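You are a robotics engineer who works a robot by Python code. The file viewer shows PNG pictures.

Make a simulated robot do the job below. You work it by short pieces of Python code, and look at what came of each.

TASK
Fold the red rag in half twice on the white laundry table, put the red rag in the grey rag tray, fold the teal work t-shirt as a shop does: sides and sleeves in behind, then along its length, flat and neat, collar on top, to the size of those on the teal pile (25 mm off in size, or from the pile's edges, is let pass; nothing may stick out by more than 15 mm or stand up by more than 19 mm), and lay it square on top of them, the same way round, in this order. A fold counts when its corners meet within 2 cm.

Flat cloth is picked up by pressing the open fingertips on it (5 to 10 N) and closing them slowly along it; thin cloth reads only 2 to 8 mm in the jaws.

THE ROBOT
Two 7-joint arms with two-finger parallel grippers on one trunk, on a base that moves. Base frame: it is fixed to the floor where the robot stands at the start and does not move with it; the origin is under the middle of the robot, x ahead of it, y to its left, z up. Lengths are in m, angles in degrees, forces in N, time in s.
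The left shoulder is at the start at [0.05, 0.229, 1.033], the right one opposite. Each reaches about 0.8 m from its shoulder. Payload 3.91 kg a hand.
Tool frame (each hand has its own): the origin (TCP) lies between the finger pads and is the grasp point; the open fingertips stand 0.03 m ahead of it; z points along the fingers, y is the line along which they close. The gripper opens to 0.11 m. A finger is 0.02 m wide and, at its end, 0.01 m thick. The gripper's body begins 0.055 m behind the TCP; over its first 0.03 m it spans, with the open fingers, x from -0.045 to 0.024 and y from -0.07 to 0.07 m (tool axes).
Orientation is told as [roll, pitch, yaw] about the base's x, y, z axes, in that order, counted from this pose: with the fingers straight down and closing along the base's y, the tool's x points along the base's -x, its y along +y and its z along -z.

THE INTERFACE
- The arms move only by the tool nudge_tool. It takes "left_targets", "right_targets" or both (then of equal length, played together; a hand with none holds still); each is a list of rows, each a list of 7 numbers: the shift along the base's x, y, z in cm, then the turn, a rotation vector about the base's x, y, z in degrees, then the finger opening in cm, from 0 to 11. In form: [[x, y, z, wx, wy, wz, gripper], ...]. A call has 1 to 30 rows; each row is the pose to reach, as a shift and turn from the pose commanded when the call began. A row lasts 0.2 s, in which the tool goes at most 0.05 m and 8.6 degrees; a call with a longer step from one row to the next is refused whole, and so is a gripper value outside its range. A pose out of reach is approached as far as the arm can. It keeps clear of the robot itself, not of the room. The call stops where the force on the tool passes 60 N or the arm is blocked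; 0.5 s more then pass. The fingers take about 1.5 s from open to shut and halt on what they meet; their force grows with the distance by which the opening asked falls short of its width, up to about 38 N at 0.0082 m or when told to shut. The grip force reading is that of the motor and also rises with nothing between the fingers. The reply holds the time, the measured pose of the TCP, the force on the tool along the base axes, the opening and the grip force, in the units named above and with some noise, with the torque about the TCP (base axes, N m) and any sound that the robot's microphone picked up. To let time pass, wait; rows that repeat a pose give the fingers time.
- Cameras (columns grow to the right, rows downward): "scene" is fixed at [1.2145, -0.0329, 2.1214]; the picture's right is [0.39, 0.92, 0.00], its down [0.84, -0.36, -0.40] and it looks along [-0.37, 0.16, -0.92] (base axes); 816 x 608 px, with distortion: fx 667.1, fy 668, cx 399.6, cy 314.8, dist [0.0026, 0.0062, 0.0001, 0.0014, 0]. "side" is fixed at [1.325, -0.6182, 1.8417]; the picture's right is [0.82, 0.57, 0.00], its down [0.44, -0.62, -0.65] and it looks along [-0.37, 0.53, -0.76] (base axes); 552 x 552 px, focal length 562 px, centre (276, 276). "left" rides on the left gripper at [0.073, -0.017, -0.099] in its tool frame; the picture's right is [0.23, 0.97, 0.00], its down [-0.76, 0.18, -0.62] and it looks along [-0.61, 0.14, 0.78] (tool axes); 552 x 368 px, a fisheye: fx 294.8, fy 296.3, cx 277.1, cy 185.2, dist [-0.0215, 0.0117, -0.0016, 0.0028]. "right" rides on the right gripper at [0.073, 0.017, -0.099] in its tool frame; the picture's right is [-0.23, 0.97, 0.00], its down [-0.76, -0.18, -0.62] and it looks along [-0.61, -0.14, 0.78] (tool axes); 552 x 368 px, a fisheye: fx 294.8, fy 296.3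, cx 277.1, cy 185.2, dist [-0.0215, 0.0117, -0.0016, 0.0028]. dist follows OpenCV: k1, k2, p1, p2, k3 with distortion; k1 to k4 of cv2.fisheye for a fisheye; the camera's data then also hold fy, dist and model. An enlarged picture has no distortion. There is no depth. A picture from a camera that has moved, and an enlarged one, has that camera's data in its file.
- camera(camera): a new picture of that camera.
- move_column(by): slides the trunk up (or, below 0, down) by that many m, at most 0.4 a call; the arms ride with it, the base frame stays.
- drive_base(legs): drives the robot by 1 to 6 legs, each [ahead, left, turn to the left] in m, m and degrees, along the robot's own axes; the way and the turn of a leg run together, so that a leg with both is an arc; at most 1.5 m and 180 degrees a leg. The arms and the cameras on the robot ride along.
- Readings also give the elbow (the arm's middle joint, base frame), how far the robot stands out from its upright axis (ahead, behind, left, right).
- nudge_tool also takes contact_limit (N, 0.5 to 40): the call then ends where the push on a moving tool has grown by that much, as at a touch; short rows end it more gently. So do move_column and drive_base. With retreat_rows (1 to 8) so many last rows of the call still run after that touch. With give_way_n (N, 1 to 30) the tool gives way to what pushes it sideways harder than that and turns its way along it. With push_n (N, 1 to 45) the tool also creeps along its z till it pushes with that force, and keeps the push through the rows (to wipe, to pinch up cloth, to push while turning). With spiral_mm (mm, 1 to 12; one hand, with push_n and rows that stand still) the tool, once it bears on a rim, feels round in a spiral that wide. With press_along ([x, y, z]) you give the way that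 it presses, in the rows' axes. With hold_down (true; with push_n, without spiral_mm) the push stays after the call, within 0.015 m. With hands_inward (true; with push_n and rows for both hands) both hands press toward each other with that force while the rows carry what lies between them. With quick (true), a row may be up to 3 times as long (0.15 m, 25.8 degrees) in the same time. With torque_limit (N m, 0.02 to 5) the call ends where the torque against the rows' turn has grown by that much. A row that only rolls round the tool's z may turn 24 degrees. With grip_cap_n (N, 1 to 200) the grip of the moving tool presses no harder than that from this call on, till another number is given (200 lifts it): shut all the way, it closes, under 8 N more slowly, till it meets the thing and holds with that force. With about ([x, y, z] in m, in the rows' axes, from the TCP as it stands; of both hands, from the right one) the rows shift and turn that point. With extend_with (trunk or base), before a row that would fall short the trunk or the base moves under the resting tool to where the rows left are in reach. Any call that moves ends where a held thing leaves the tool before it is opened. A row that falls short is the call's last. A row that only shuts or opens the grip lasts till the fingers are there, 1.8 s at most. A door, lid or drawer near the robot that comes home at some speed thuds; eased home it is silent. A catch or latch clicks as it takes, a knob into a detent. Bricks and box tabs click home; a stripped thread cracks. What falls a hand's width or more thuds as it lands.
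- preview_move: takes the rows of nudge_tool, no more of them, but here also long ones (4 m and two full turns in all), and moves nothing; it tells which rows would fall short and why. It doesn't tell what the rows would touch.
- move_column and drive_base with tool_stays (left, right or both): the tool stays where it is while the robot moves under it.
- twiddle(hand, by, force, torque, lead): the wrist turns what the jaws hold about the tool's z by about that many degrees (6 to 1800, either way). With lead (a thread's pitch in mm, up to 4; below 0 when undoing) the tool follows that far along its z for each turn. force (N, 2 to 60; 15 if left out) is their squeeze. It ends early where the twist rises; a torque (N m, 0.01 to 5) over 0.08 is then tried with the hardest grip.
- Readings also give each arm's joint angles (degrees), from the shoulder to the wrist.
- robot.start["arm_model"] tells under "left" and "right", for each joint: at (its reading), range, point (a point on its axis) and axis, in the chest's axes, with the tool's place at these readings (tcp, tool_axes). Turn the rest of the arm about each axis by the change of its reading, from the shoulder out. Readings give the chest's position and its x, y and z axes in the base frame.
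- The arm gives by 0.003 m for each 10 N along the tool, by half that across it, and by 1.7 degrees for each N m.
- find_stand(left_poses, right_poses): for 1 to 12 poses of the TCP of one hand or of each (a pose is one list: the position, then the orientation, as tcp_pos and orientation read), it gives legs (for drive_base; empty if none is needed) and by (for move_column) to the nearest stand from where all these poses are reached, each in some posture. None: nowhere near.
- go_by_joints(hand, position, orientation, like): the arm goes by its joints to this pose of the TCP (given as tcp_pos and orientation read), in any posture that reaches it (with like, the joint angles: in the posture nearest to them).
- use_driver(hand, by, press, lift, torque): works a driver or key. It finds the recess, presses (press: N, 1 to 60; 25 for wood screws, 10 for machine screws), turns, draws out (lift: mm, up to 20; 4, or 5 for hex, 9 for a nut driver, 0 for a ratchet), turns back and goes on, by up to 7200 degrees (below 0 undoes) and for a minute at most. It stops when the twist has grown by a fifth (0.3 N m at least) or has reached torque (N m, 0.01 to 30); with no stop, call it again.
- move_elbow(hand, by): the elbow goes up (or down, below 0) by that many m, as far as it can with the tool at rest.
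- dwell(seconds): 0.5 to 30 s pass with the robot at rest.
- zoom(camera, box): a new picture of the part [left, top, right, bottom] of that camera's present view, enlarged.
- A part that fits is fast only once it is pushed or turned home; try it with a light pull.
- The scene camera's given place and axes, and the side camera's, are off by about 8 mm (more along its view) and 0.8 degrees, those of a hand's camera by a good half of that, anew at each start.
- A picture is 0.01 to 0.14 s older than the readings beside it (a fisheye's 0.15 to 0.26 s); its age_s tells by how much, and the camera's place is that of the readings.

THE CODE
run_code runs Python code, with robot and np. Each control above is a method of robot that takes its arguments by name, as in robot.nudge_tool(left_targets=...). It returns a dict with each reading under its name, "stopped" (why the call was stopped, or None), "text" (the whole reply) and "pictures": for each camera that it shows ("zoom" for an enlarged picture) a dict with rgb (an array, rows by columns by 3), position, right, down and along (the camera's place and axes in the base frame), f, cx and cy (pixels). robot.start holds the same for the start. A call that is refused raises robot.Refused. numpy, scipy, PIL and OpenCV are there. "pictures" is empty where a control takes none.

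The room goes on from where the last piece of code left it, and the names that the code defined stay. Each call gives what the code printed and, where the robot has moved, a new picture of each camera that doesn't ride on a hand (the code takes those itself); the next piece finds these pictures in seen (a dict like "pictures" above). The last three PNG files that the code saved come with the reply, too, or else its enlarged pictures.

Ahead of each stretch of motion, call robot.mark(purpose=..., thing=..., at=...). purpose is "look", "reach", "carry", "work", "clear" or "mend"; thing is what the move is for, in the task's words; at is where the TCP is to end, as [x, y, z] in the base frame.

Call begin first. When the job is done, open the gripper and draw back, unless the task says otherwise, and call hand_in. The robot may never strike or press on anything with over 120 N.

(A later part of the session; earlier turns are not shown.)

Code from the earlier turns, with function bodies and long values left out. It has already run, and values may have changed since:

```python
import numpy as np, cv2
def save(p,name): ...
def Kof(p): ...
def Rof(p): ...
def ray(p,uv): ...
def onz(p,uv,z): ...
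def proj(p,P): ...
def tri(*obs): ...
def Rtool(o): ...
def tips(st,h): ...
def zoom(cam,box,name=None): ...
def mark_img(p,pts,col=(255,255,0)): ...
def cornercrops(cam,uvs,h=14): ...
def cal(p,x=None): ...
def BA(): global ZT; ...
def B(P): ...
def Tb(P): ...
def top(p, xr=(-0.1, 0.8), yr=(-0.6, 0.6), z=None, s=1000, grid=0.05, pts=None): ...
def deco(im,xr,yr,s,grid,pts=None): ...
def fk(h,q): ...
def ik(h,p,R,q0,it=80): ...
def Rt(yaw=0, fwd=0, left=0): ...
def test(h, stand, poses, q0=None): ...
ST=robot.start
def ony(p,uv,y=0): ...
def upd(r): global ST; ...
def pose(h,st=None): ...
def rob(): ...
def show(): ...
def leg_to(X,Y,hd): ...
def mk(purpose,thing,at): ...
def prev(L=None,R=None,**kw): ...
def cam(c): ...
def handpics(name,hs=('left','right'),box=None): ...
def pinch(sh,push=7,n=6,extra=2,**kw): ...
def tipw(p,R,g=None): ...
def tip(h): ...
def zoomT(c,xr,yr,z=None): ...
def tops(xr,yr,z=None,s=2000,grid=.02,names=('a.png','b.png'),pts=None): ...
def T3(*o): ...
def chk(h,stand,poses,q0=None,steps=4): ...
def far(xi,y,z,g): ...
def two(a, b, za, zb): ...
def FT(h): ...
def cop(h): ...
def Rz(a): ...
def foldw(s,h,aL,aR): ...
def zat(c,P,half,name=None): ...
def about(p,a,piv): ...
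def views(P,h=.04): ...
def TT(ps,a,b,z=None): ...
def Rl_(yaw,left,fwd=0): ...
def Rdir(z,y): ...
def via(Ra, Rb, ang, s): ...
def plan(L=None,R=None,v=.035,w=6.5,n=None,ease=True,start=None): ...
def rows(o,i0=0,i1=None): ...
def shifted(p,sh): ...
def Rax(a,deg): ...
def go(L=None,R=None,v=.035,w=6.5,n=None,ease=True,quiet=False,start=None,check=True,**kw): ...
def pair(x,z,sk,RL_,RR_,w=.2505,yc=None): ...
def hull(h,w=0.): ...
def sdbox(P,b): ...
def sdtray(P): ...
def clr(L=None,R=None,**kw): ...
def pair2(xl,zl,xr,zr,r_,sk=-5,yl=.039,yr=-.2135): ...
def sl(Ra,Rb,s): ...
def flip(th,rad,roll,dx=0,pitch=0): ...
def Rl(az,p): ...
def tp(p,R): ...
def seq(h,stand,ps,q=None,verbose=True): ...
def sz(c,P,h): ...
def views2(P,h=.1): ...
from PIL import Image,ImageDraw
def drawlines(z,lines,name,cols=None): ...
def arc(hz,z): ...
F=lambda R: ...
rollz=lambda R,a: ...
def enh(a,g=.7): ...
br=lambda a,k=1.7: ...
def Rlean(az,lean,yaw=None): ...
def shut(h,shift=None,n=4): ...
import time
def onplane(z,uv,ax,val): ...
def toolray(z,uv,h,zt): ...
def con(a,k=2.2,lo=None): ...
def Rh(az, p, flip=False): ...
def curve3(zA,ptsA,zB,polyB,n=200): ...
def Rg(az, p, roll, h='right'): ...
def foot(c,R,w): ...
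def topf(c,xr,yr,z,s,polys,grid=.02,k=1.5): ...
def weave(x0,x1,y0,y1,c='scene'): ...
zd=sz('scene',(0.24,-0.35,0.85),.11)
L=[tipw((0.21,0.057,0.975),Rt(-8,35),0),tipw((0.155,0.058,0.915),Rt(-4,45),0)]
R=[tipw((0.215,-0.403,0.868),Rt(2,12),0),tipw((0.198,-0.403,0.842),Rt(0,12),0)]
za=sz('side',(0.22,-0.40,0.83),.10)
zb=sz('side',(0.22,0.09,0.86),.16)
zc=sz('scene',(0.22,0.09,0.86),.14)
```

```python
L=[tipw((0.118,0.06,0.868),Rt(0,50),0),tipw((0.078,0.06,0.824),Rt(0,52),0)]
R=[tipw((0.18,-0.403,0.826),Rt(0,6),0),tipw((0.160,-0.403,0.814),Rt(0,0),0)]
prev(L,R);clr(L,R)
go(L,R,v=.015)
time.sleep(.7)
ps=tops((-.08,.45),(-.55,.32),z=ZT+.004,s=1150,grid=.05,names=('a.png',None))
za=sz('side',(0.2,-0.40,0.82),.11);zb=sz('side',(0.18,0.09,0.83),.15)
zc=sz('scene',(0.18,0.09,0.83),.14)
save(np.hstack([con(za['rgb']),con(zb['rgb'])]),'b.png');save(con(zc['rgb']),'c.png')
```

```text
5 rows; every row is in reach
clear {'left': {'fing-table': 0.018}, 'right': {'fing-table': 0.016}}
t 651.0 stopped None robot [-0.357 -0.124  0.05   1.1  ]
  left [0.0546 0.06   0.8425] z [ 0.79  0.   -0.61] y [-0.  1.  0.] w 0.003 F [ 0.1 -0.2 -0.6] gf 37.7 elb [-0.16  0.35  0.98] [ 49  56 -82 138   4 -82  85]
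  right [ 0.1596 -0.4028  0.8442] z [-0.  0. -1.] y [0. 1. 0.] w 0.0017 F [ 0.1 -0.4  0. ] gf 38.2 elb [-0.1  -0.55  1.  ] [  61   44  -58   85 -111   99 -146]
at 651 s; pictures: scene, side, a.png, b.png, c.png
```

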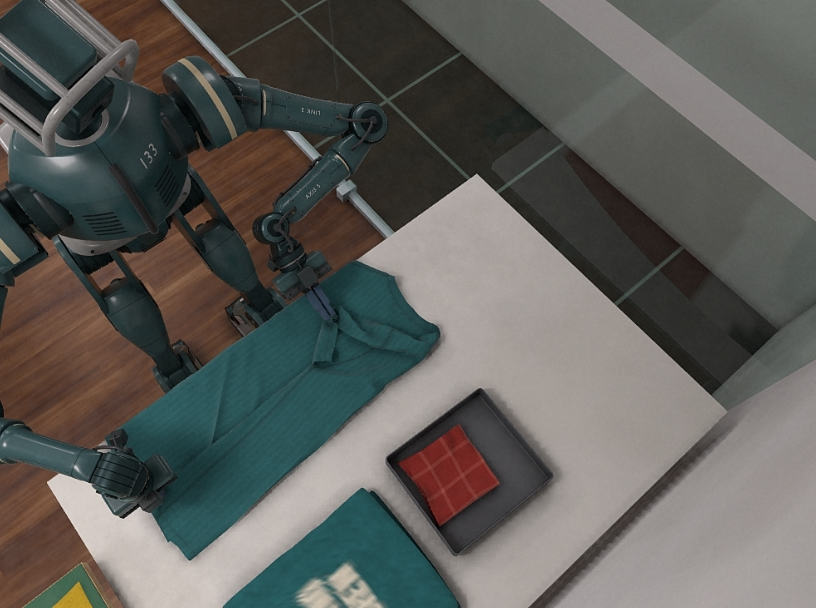

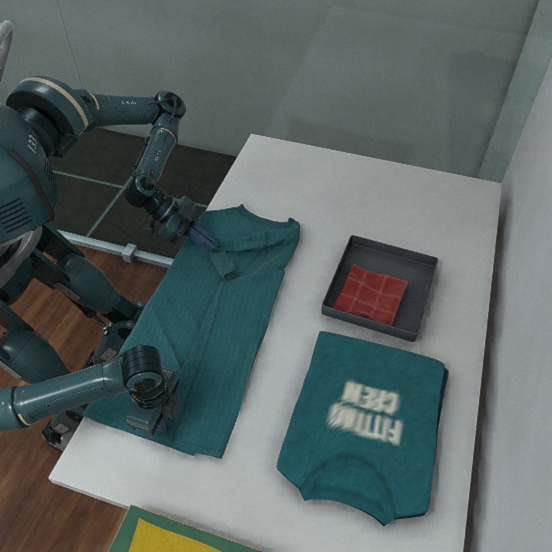

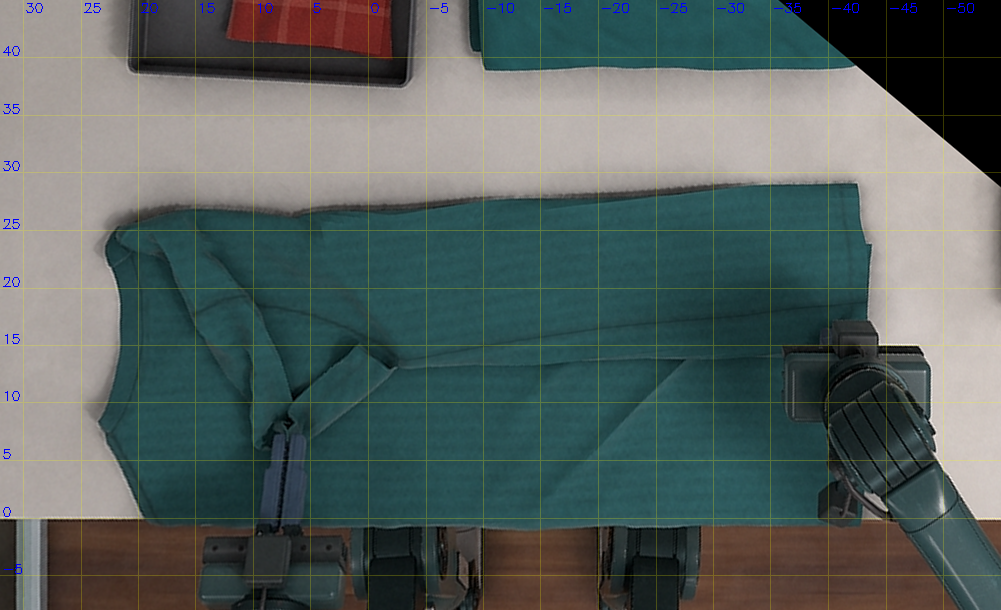

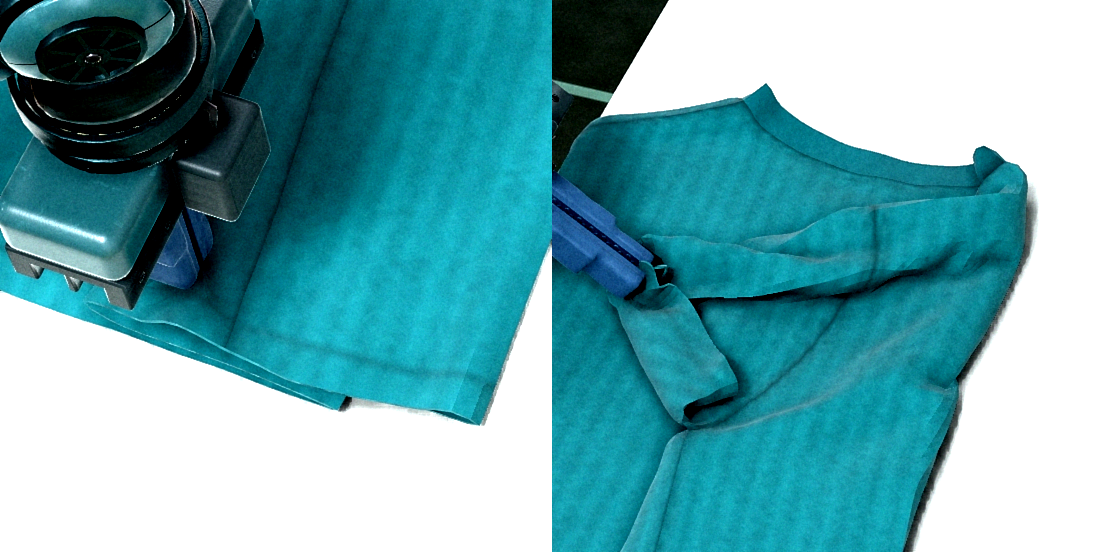

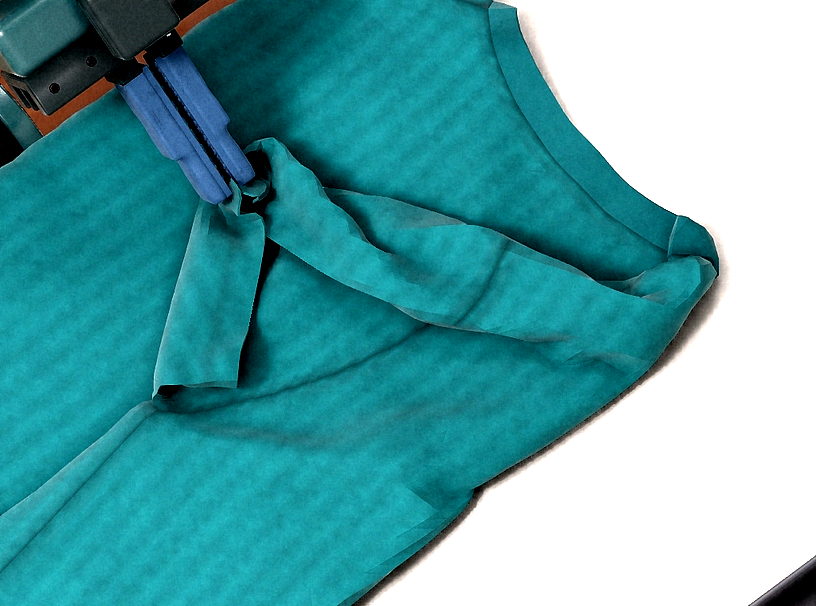

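```python
Rq=Rt(0,52);zq=Rq[:,2]
L=[tipw((0.078,0.06,0.820),Rq,0)];R=[tipw((0.138,-0.403,0.811),Rt(0,0),0)]
go(L,R,v=.012,quiet=True)
mk('clear','teal work t-shirt',(0.02,0.06,0.89))
go([tipw((0.078,0.06,0.8205),Rq,.022)],[tipw((0.138,-0.403,0.8115),Rt(0),.024)],n=3,quiet=True)
go([tipw(np.array((0.078,0.06,0.8205))-zq*.03,Rq,.026),tipw((0.04,0.06,0.875),Rt(0,45),.026)],[tipw((0.136,-0.403,0.835),Rt(0),.028),tipw((0.13,-0.40,0.875),Rt(0,10),.028)],v=.018)
time.sleep(1)
ps=tops((-.08,.45),(-.55,.32),z=ZT+.004,s=1150,grid=.05,names=('a.png',None))
za=sz('side',(0.2,-0.40,0.82),.11);zb=sz('side',(0.18,0.09,0.83),.15)
zc=sz('scene',(0.18,0.09,0.83),.14)
save(np.hstack([con(za['rgb']),con(zb['rgb'])]),'b.png');save(con(zc['rgb']),'c.png')
```

```text
Traceback (most recent call last):
  File "code289", line 6, in <module>
    go([tipw(np.array((0.078,0.06,0.8205))-zq*.03,Rq,.026),tipw((0.04,0.06,0.875),Rt(0,45),.026)],[tipw((0.136,-0.403,0.835),Rt(0),.028),tipw((0.13,-0.40,0.875),Rt(0,10),.028)],v=.018)
    ~~^^^^^^^^^^^^^^^^^^^^^^^^^^^^^^^^^^^^^^^^^^^^^^^^^^^^^^^^^^^^^^^^^^^^^^^^^^^^^^^^^^^^^^^^^^^^^^^^^^^^^^^^^^^^^^^^^^^^^^^^^^^^^^^^^^^^^^^^^^^^^^^^^^^^^^^^^^^^^^^^^^^^^^^^^^^^^^^^^^
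  File "code127", line 6, in go
    if 'every row' not in r['text']: raise RuntimeError('not moved: '+r['text'])
                                     ^^^^^^^^^^^^^^^^^^^^^^^^^^^^^^^^^^^^^^^^^^^
RuntimeError: not moved: left hand would fall short: row 3, 4, 5 (row 3: joint 4 at its end (1 is at the shoulder); short by 0.01 m and 1.0 degrees; the last pose is in reach with the trunk moved by 0.05 m; with extend_with the robot looks for a place from which the rows are in reach)
at 653 s; pictures: scene, side
```

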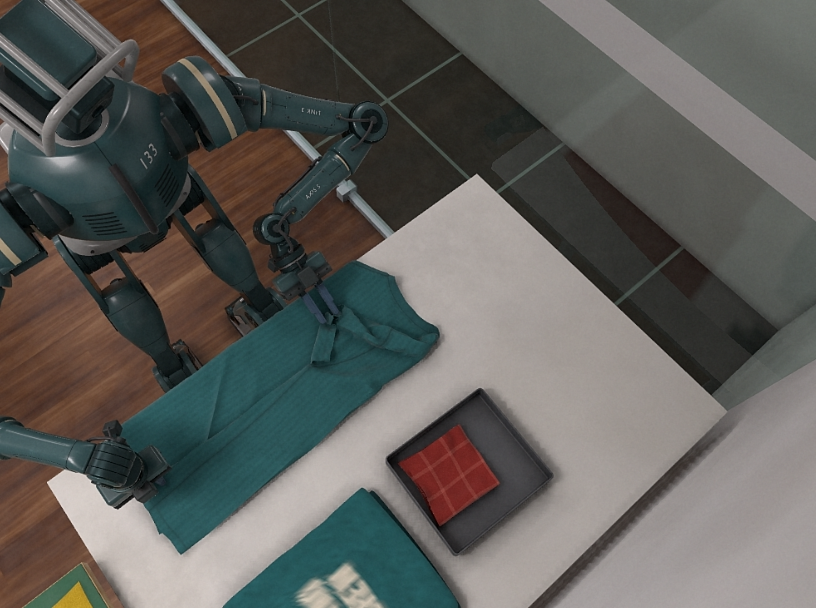

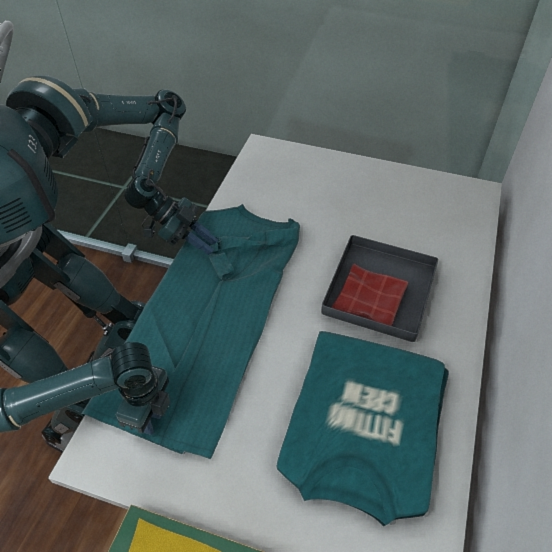

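```python
go([tipw((0.058,0.06,0.832),Rt(0,42),.026),tipw((0.055,0.06,0.872),Rt(0,28),.026)],[tipw((0.136,-0.403,0.835),Rt(0),.028),tipw((0.13,-0.40,0.875),Rt(0,10),.028)],v=.018)
time.sleep(1)
ps=tops((-.08,.45),(-.55,.32),z=ZT+.004,s=1150,grid=.05,names=('a.png',None))
za=sz('side',(0.2,-0.40,0.82),.11);zb=sz('side',(0.18,0.09,0.83),.15)
zc=sz('scene',(0.18,0.09,0.83),.14)
save(np.hstack([con(za['rgb']),con(zb['rgb'])]),'b.png');save(con(zc['rgb']),'c.png')
```

```text
t 654.9 stopped None robot [-0.357 -0.124  0.05   1.1  ]
  left [0.0412 0.0599 0.8987] z [ 0.47  0.   -0.88] y [-0.  1.  0.] w 0.0261 F [-0.2  0.1 -0.7] gf 0.0 elb [-0.13  0.35  1.02] [ 64  54 -70 136  51 -93  75]
  right [ 0.1236 -0.3999  0.9049] z [ 0.18  0.   -0.98] y [0. 1. 0.] w 0.0281 F [-0.3 -0.5 -0.4] gf 0.1 elb [-0.13 -0.59  1.01] [  61   53  -54  106 -111   98 -136]
at 655 s; pictures: scene, side, a.png, b.png, c.png
```

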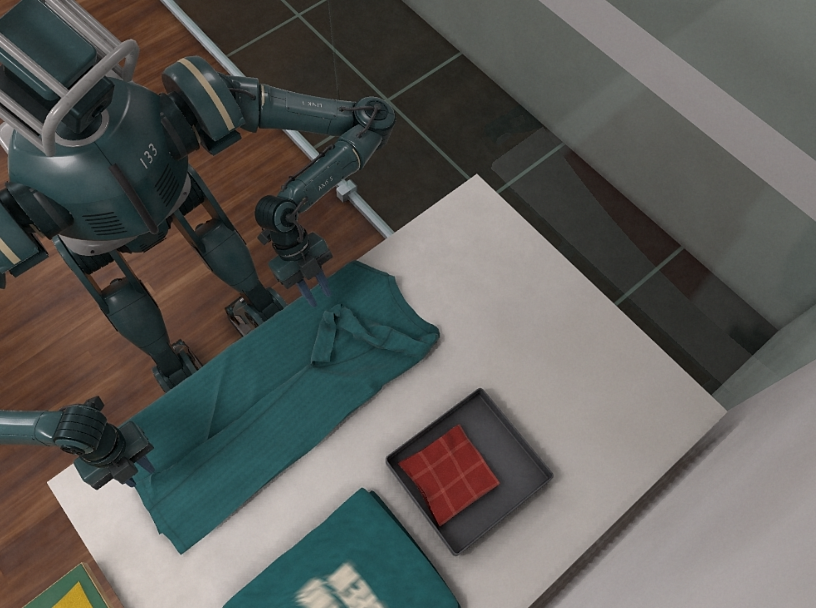

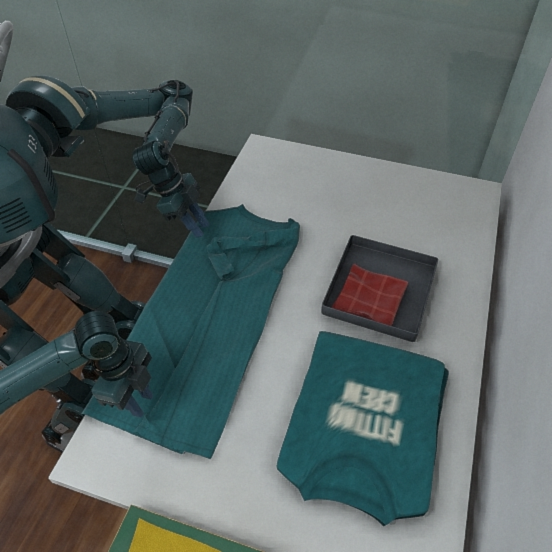

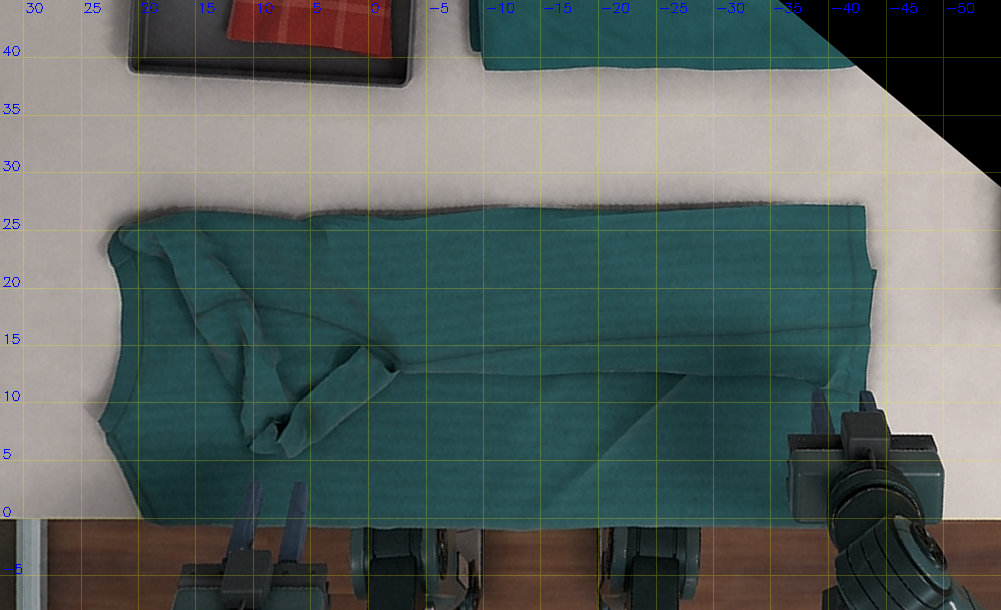

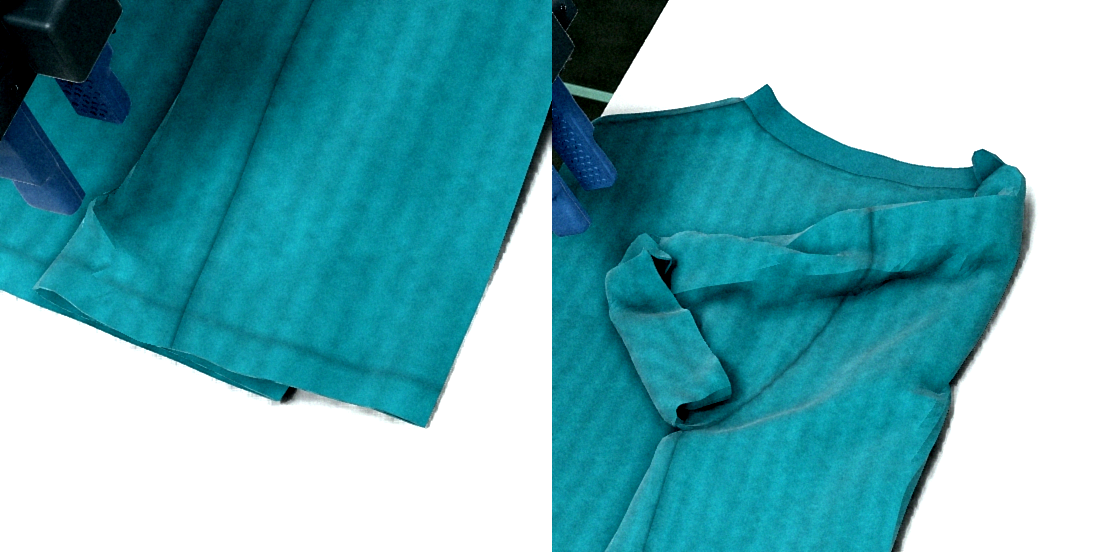

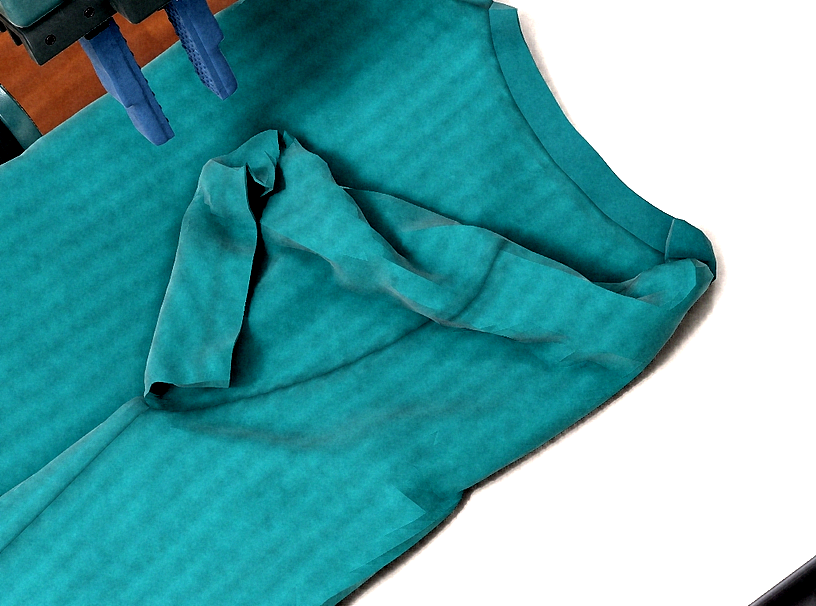

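```python
for nm,a,b in [('cuff low',(229,386),(178,396)),('armpit',(147,402),(128,430)),('cuff top',(280,132),(93,234)),('cuff bend',(246,167),(98,256)),('lip seam',(462,315),(318,272)),('hinge seam',(508,240),(320,207)),('peak',(678,216),(430,149)),('cuff mid',(250,300),(150,335))]:
    print(nm,T3((zc,a),(zb,b)))
zl=cam('left');save(br(zl['rgb'],1.6),'a.png')
zl2=sz('left',(0.17,0.1,0.81),.10);save(con(zl2['rgb']),'b.png')
z1=sz('side',(0.235,0.2,0.815),.05);z2=sz('scene',(0.235,0.2,0.815),.05);save(np.hstack([con(z1['rgb']),con(z2['rgb'])[:552]]),'c.png')
```

```text
cuff low (array([0.1552, 0.0036, 0.8171]), array([0., 0.]))
armpit (array([ 0.1402, -0.0308,  0.8234]), array([0.0006, 0.0006]))
cuff top (array([0.068 , 0.1011, 0.8157]), array([0.0005, 0.0005]))
cuff bend (array([0.0806, 0.0742, 0.8305]), array([0.002, 0.002]))
lip seam (array([0.1981, 0.107 , 0.822 ]), array([0.0001, 0.0001]))
hinge seam (array([0.1865, 0.1445, 0.8329]), array([0.0003, 0.0003]))
peak (array([0.227 , 0.2159, 0.8247]), array([0.0018, 0.0018]))
cuff mid (array([0.1279, 0.0365, 0.8204]), array([0.0011, 0.0011]))
at 655 s; pictures: a.png, b.png, c.png
```

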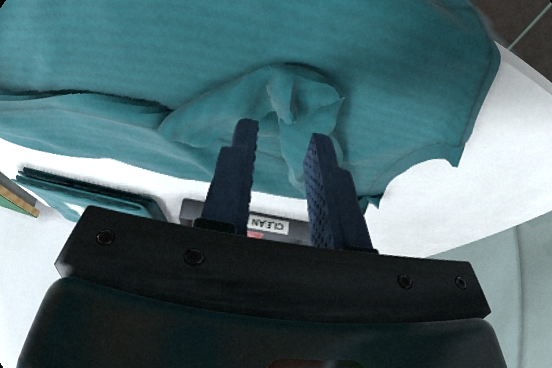

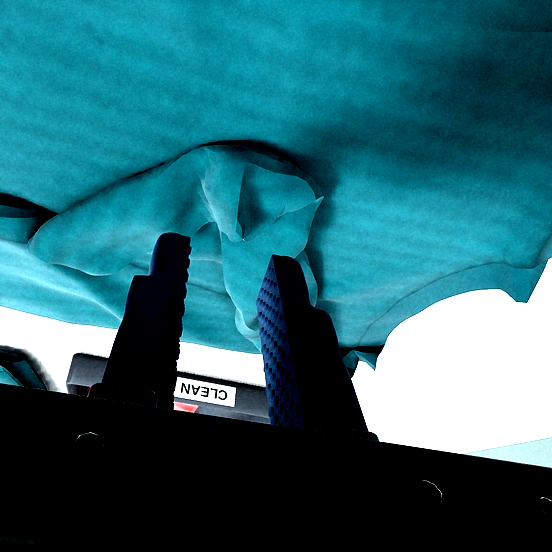

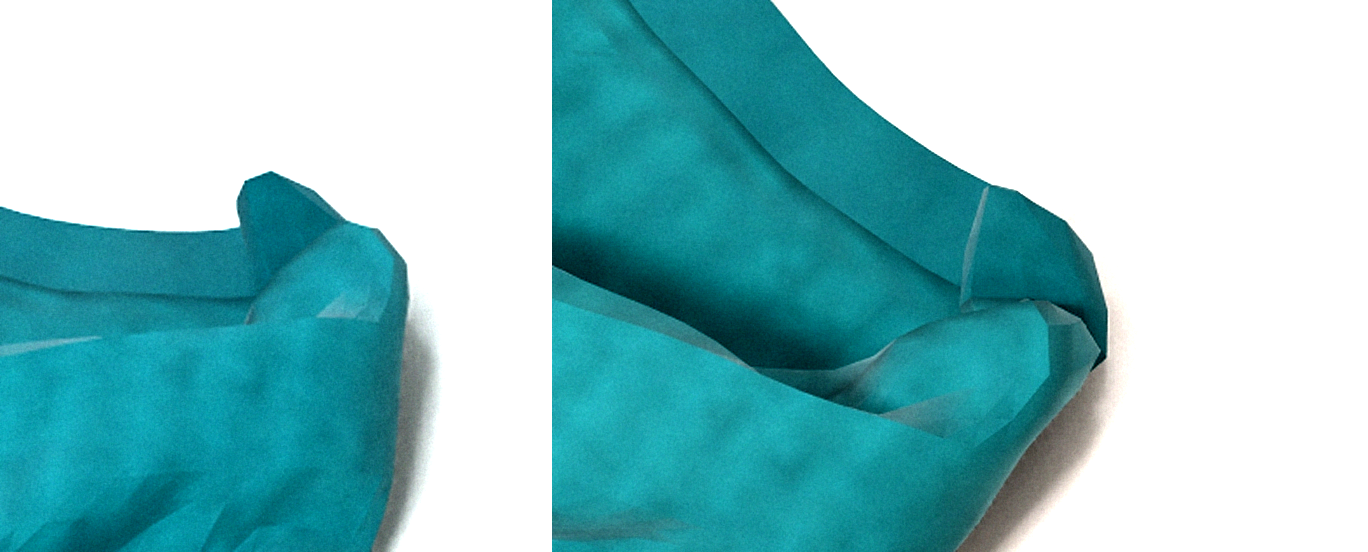

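```python
c3=curve3(zc,[(200,405),(260,392),(320,368),(380,342),(420,327)],zb,[(140,428),(165,415),(200,395),(235,362),(265,330),(290,300)])
c4=curve3(zc,[(275,240),(310,255),(350,282),(400,305),(440,322),(500,338),(560,355),(620,365)],zb,[(130,292),(180,283),(230,272),(280,272),(320,275),(360,268),(400,250),(440,235)])
ps=tops((.02,.30),(-.06,.26),z=ZT+.02,s=2600,grid=.02,names=('a.png','b.png'))
save(con(np.array(Image.open('a.png').convert('RGB'))),'a.png');save(con(np.array(Image.open('b.png').convert('RGB'))),'b.png')
```

```text
(200, 405) [167. 414.] [ 0.1553 -0.0128  0.821 ] 0.0
(260, 392) [203. 392.] [0.1651 0.0135 0.8126] 0.0
(320, 368) [233. 364.] [0.1713 0.0434 0.8055] 0.0
(380, 342) [264. 331.] [0.1781 0.0736 0.8024] 0.0
(420, 327) [290. 300.] [0.1875 0.0903 0.8131] 0.0
(275, 240) [146. 289.] [0.1146 0.0628 0.8257] 0.0
(310, 255) [181. 283.] [0.1322 0.0699 0.8293] 0.0
(350, 282) [228. 273.] [0.1591 0.0728 0.8433] 0.0002
(400, 305) [274. 272.] [0.1813 0.0841 0.8396] 0.0001
(440, 322) [309. 274.] [0.1975 0.0945 0.8328] 0.0
(500, 338) [357. 269.] [0.219  0.1123 0.8262] 0.0002
(560, 355) [414. 245.] [0.2478 0.1238 0.8431] 0.0001
(620, 365) [440. 235.] [0.2608 0.1451 0.8312] 0.0048
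at 655 s; pictures: a.png, b.png
```

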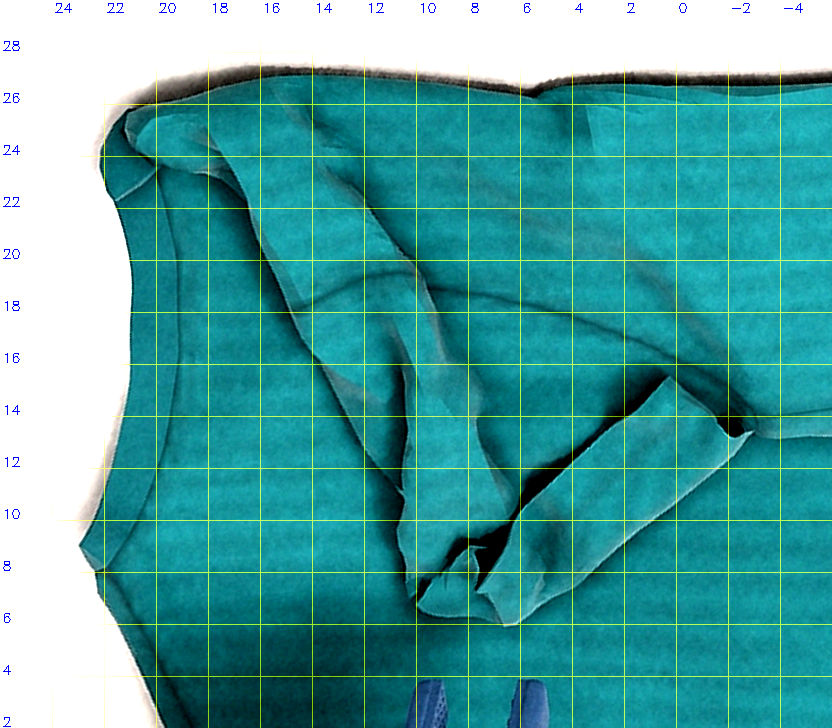

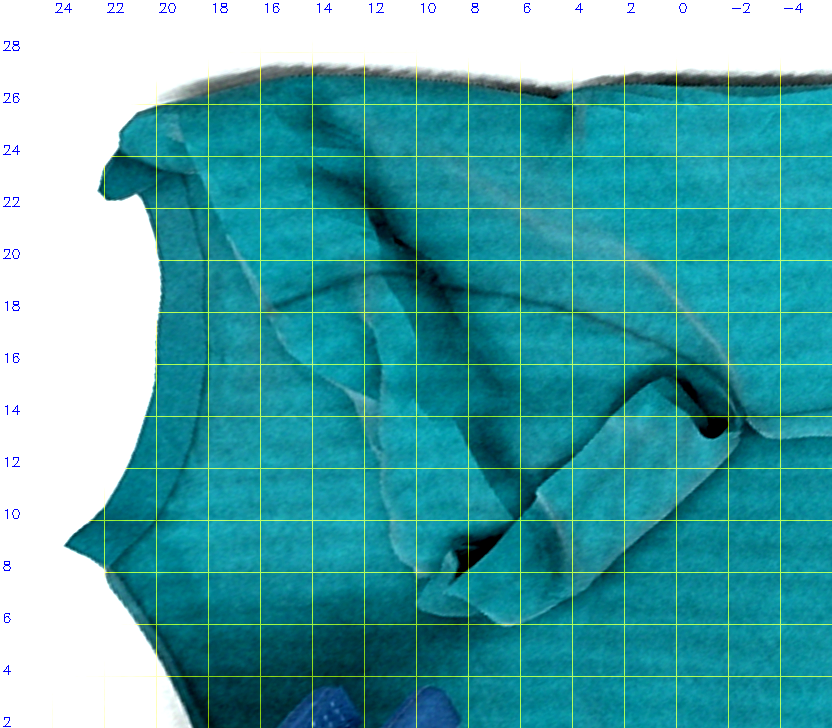

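```python
Rk=Rt(-70)
mk('mend','teal work t-shirt',(0.172,0.19,0.842))
c0=np.array((0.172,0.063,0))
L=[tipw((0.13,0.062,0.868),Rt(-45,10),.05),tipw(c0+[0,0,.845],Rk,.062),tipw(c0+[0,0,.8115],Rk,.062)]
prev(L);clr(L)
go(L,v=.025,quiet=True)
z1=sz('side',(0.17,0.10,0.82),.12);z2=cam('left')
go([tipw((0.172,0.19,0.8115),Rk,.062)],v=.012)
time.sleep(.5)
zb=sz('side',(0.18,0.12,0.82),.14);zc=sz('scene',(0.18,0.11,0.82),.14)
save(np.hstack([con(z1['rgb']),con(zb['rgb'])]),'a.png');save(con(zc['rgb']),'b.png');save(np.vstack([br(z2['rgb']),br(cam('left')['rgb'])]),'c.png')
```

```text
15 rows; every row is in reach
clear {'left': {'fing-table': 0.013}}
t 661.3 stopped None robot [-0.357 -0.124  0.05   1.1  ]
  left [0.1724 0.1895 0.8419] z [-0.  0. -1.] y [ 0.94  0.34 -0.  ] w 0.0601 F [-0.2 -0.4 -0.4] gf 0.1 elb [-0.09  0.33  1.04] [ 74  49 -77  80  79 -89 -39]
  right [ 0.1238 -0.4     0.9047] z [ 0.18  0.   -0.98] y [0. 1. 0.] w 0.0281 F [-0.4 -0.5 -0.2] gf 0.0 elb [-0.13 -0.59  1.01] [  61   53  -54  106 -111   98 -136]
at 661 s; pictures: scene, side, a.png, b.png, c.png
```

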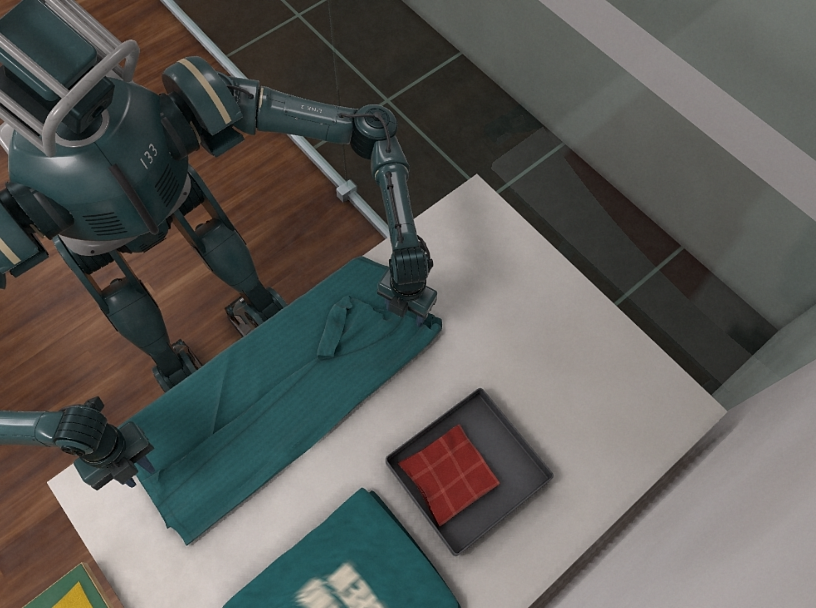

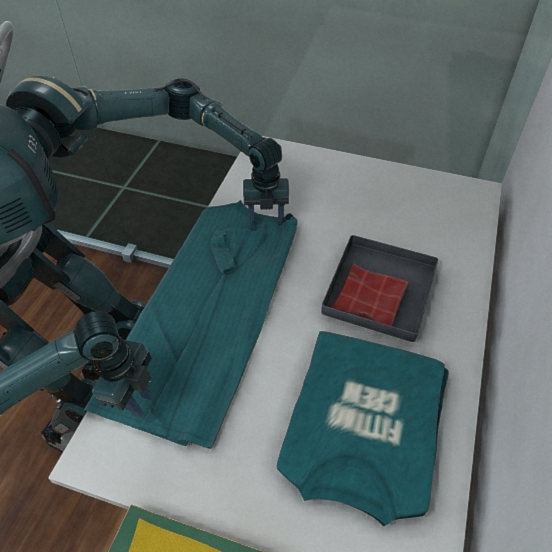

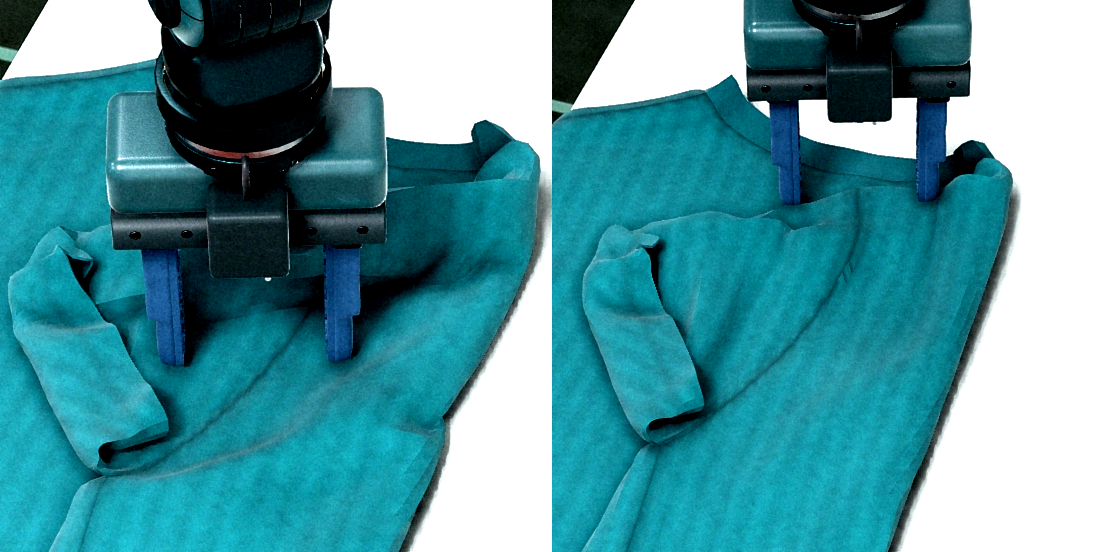

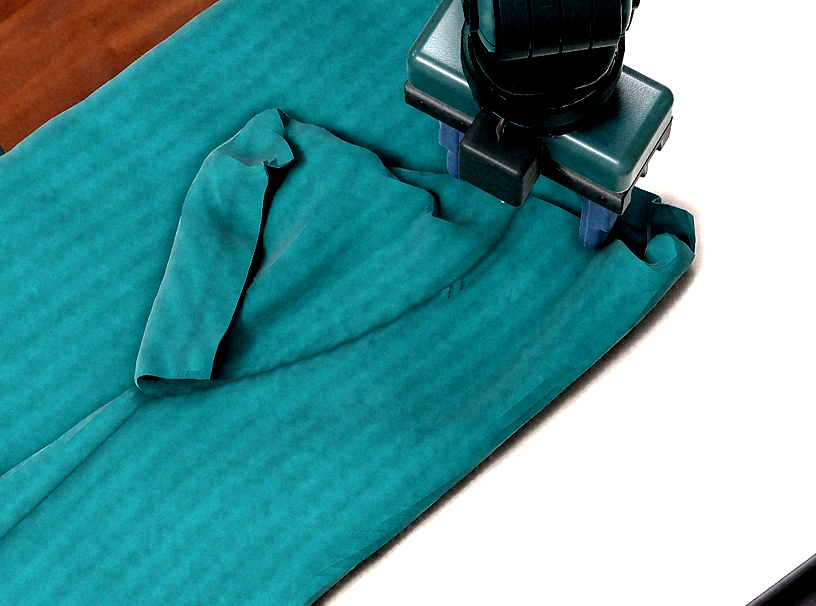

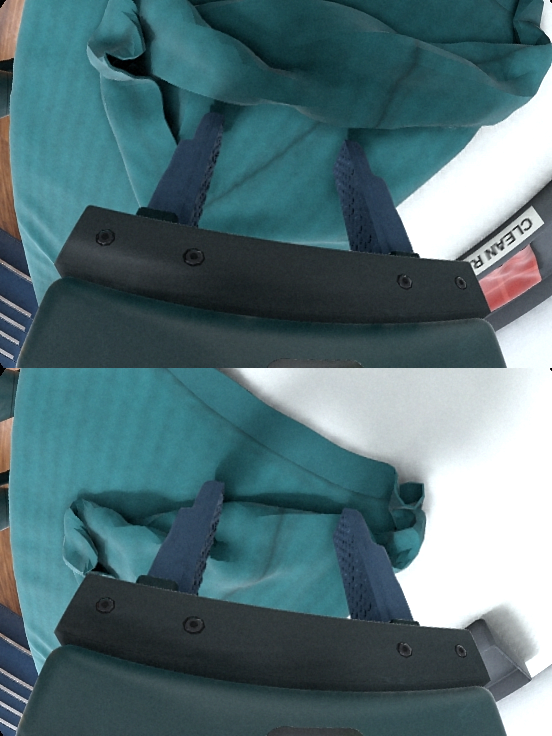

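```python
ps=tops((-.08,.40),(-.52,.32),z=ZT+.006,s=1200,grid=.05,names=('a.png','b.png'))
z1=sz('side',(0.235,0.21,0.815),.05);z2=sz('left',(0.235,0.21,0.815),.04);z3=sz('scene',(0.235,0.21,0.815),.04);save(np.hstack([con(z1['rgb']),con(z3['rgb'])[:552]]),'c.png')
```

```text
at 661 s; pictures: a.png, b.png, c.png
```

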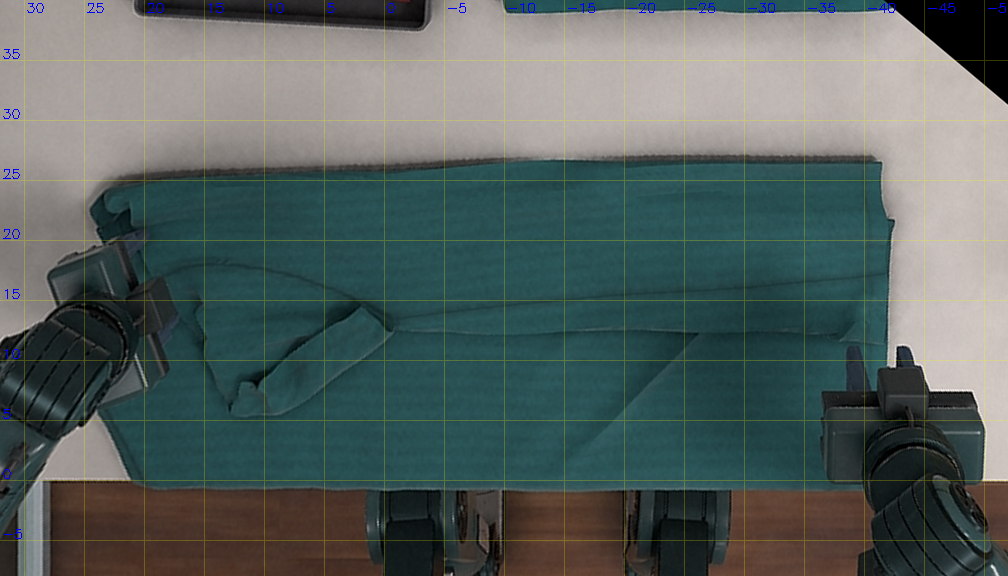

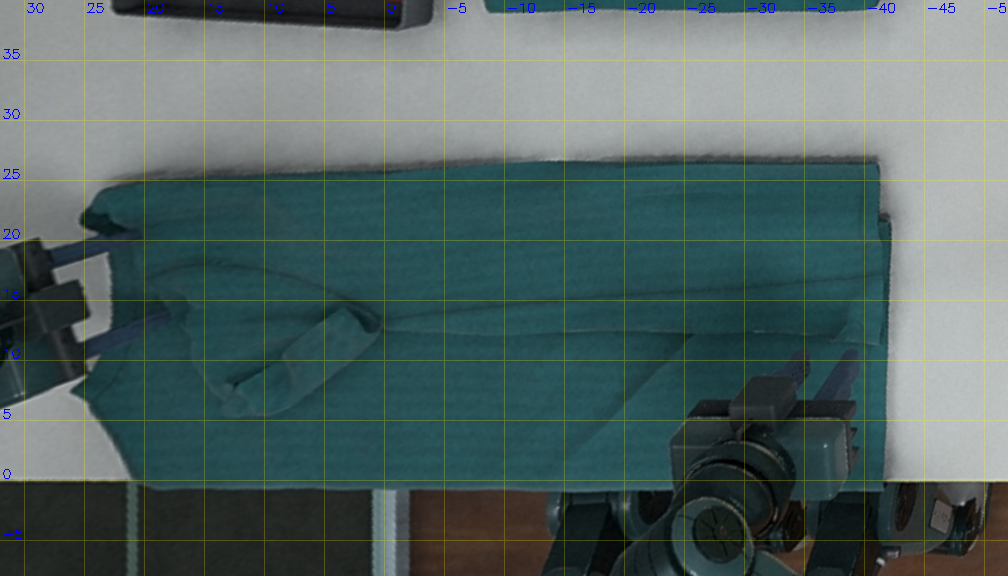

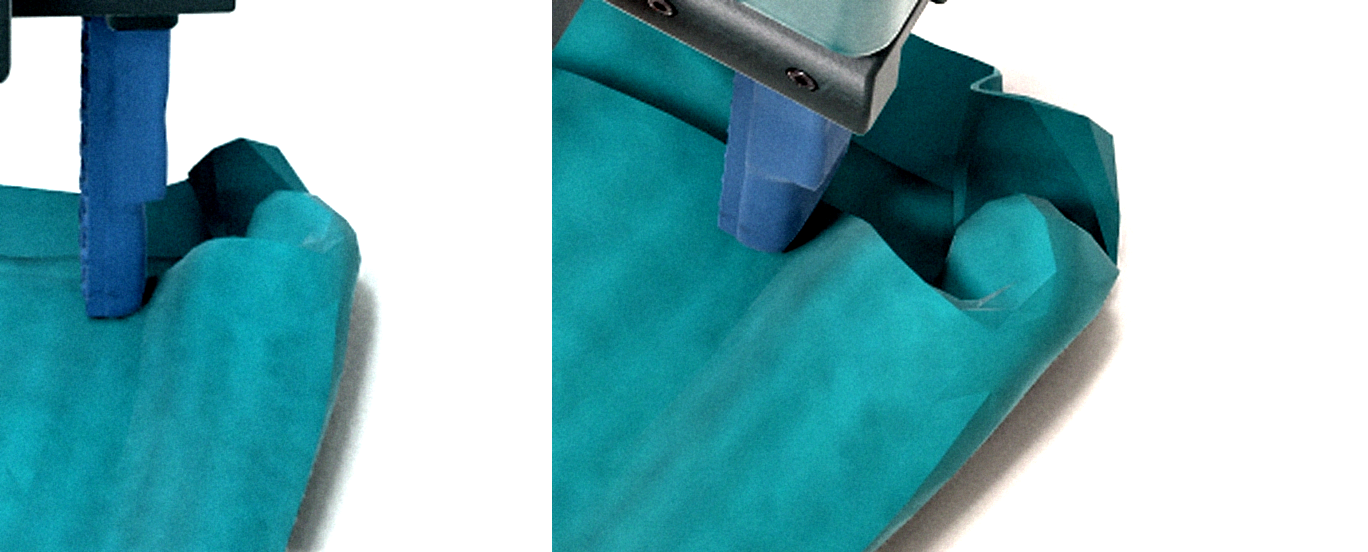

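```python
Rr=Rt(0,22);dz=0.01*np.sin(np.radians(22))
mk('mend','teal work t-shirt',(0.268,0.135,0.84))
L=[tipw((0.175,0.19,0.845),Rk,.062),tipw((0.205,0.15,0.855),Rt(-15,18),.085),tipw((0.219,0.135,0.83),Rr,.088),tipw((0.219,0.135,0.8065+dz),Rr,.088)]
R=[tipw((0.15,-0.33,0.88),Rt(0,14),.045),tipw((0.21,-0.12,0.862),Rt(0,20),.08),tipw((0.229,-0.07,0.83),Rr,.088),tipw((0.229,-0.07,0.8065+dz),Rr,.088)]
prev(L+[tipw((0.28,0.135,0.81),Rr,.088)],R+[tipw((0.272,-0.07,0.81),Rr,.088)]);clr(L,R)
go(L[:3],R[:3],v=.035,quiet=True)
r=robot.dwell(seconds=.5) if 0 else None
F0=[np.array(ST[h+'_ft_force']) for h in('left','right')]
go(L[3:],R[3:],v=.008)
print([np.round(np.array(ST[h+'_ft_force'])-f,1) for h,f in zip(('left','right'),F0)])
zb=sz('side',(0.23,0.05,0.82),.19);zc=sz('scene',(0.23,0.05,0.82),.17)
save(con(zb['rgb']),'a.png');save(con(zc['rgb']),'b.png');save(np.vstack([br(cam('left')['rgb']),br(cam('right')['rgb'])]),'c.png')
```

```text
19 rows; every row is in reach
clear {'left': {'fing-table': 0.008}, 'right': {'fing-table': 0.008}}
t 666.5 stopped None robot [-0.357 -0.124  0.05   1.1  ]
  left [0.2075 0.135  0.8388] z [ 0.38 -0.   -0.93] y [0. 1. 0.] w 0.0861 F [-0.4  0.1  0. ] gf 0.0 elb [-0.1   0.32  1.01] [ 66  48 -71  92  59 -75  44]
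  right [ 0.2179 -0.0707  0.8383] z [ 0.37 -0.   -0.93] y [0.01 1.   0.  ] w 0.0878 F [ 0.2 -0.7  1.1] gf 0.0 elb [-0.02 -0.32  0.99] [  69   -3  -72   62 -136   85 -120]
[array([-0.2, -0.2,  0.5]), array([ 0.3, -0.1,  1.3])]
at 666 s; pictures: scene, side, a.png, b.png, c.png
```

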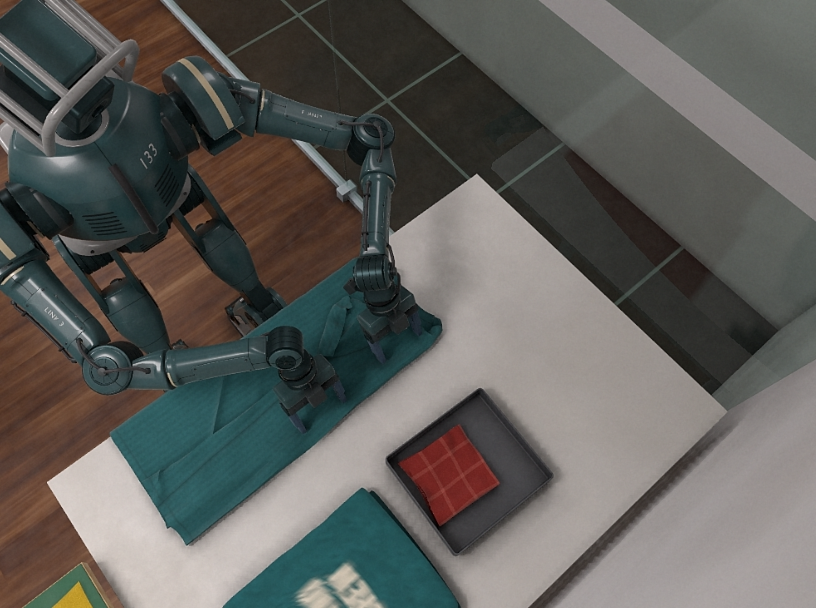

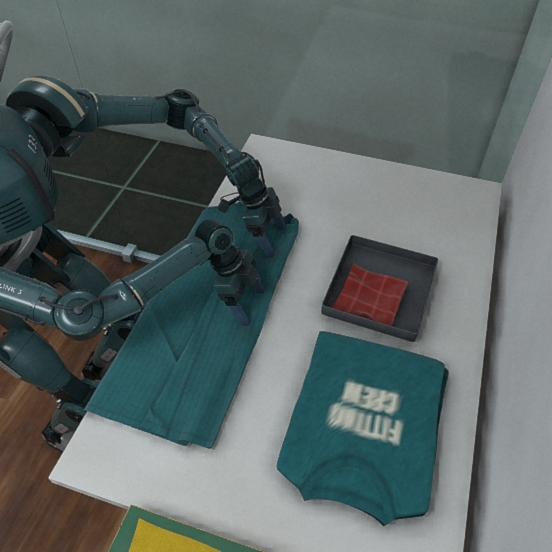

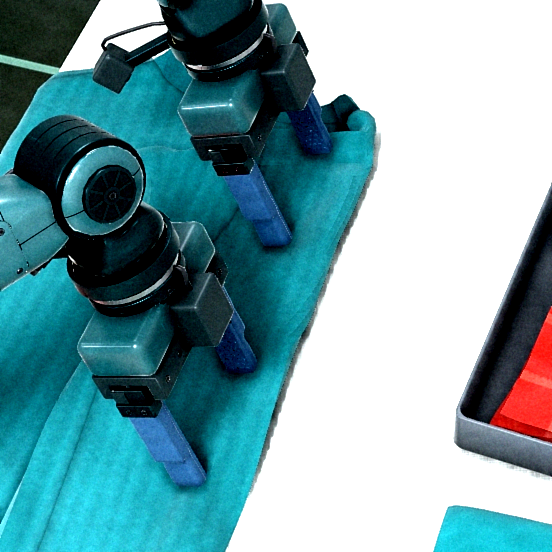

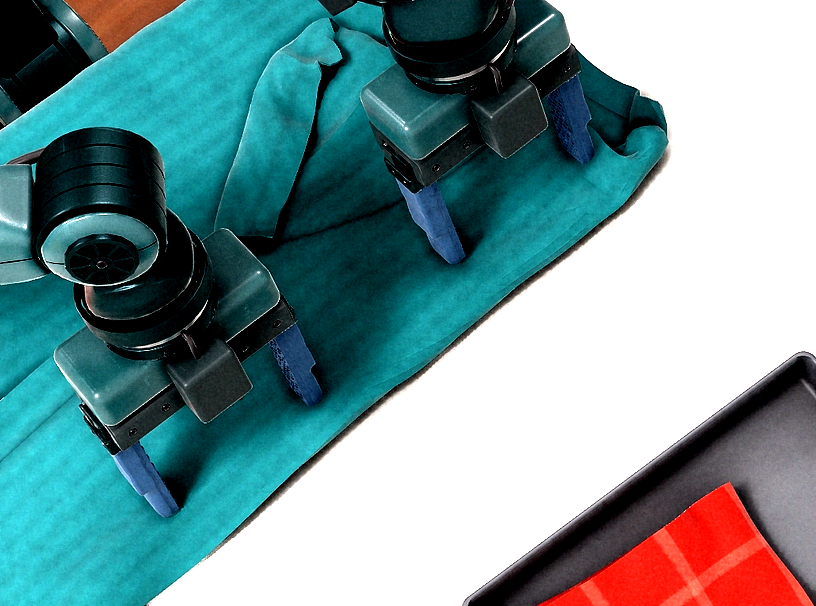

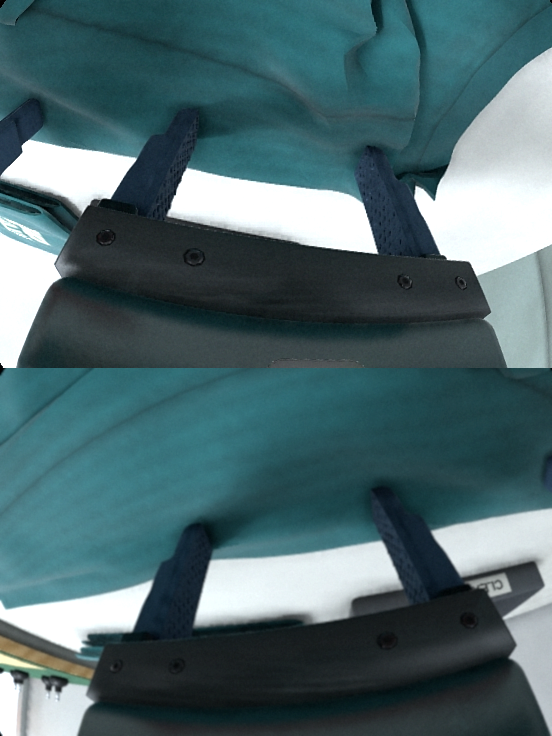

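```python
ps0=tops((-.05,.36),(-.45,.30),z=ZT+.006,s=1300,grid=.05,names=('a.png',None))
go([tipw((0.249,0.135,0.8062+dz),Rr,.088)],[tipw((0.251,-0.07,0.8072+dz),Rr,.088)],v=.008)
ps=tops((-.05,.36),(-.45,.30),z=ZT+.006,s=1300,grid=.05,names=('b.png',None))
zb=sz('side',(0.23,0.13,0.82),.13);zc=sz('scene',(0.25,0.16,0.82),.08)
save(np.hstack([con(zb['rgb']),con(zc['rgb'])[:552]]),'c.png')
```

```text
t 667.9 stopped None robot [-0.357 -0.124  0.05   1.1  ]
  left [0.238  0.1351 0.8382] z [ 0.37 -0.01 -0.93] y [ 0.    1.   -0.01] w 0.0861 F [-1.  -0.1  0.1] gf 0.0 elb [-0.08  0.3   1.01] [ 67  43 -70  83  60 -74  39]
  right [ 0.2396 -0.0701  0.8387] z [ 0.38  0.   -0.93] y [-0.01  1.    0.  ] w 0.0878 F [-0.9 -0.8  0.8] gf 0.0 elb [-0.02 -0.31  1.  ] [  70   -5  -72   55 -136   81 -124]
at 669 s; pictures: scene, side, a.png, b.png, c.png
```

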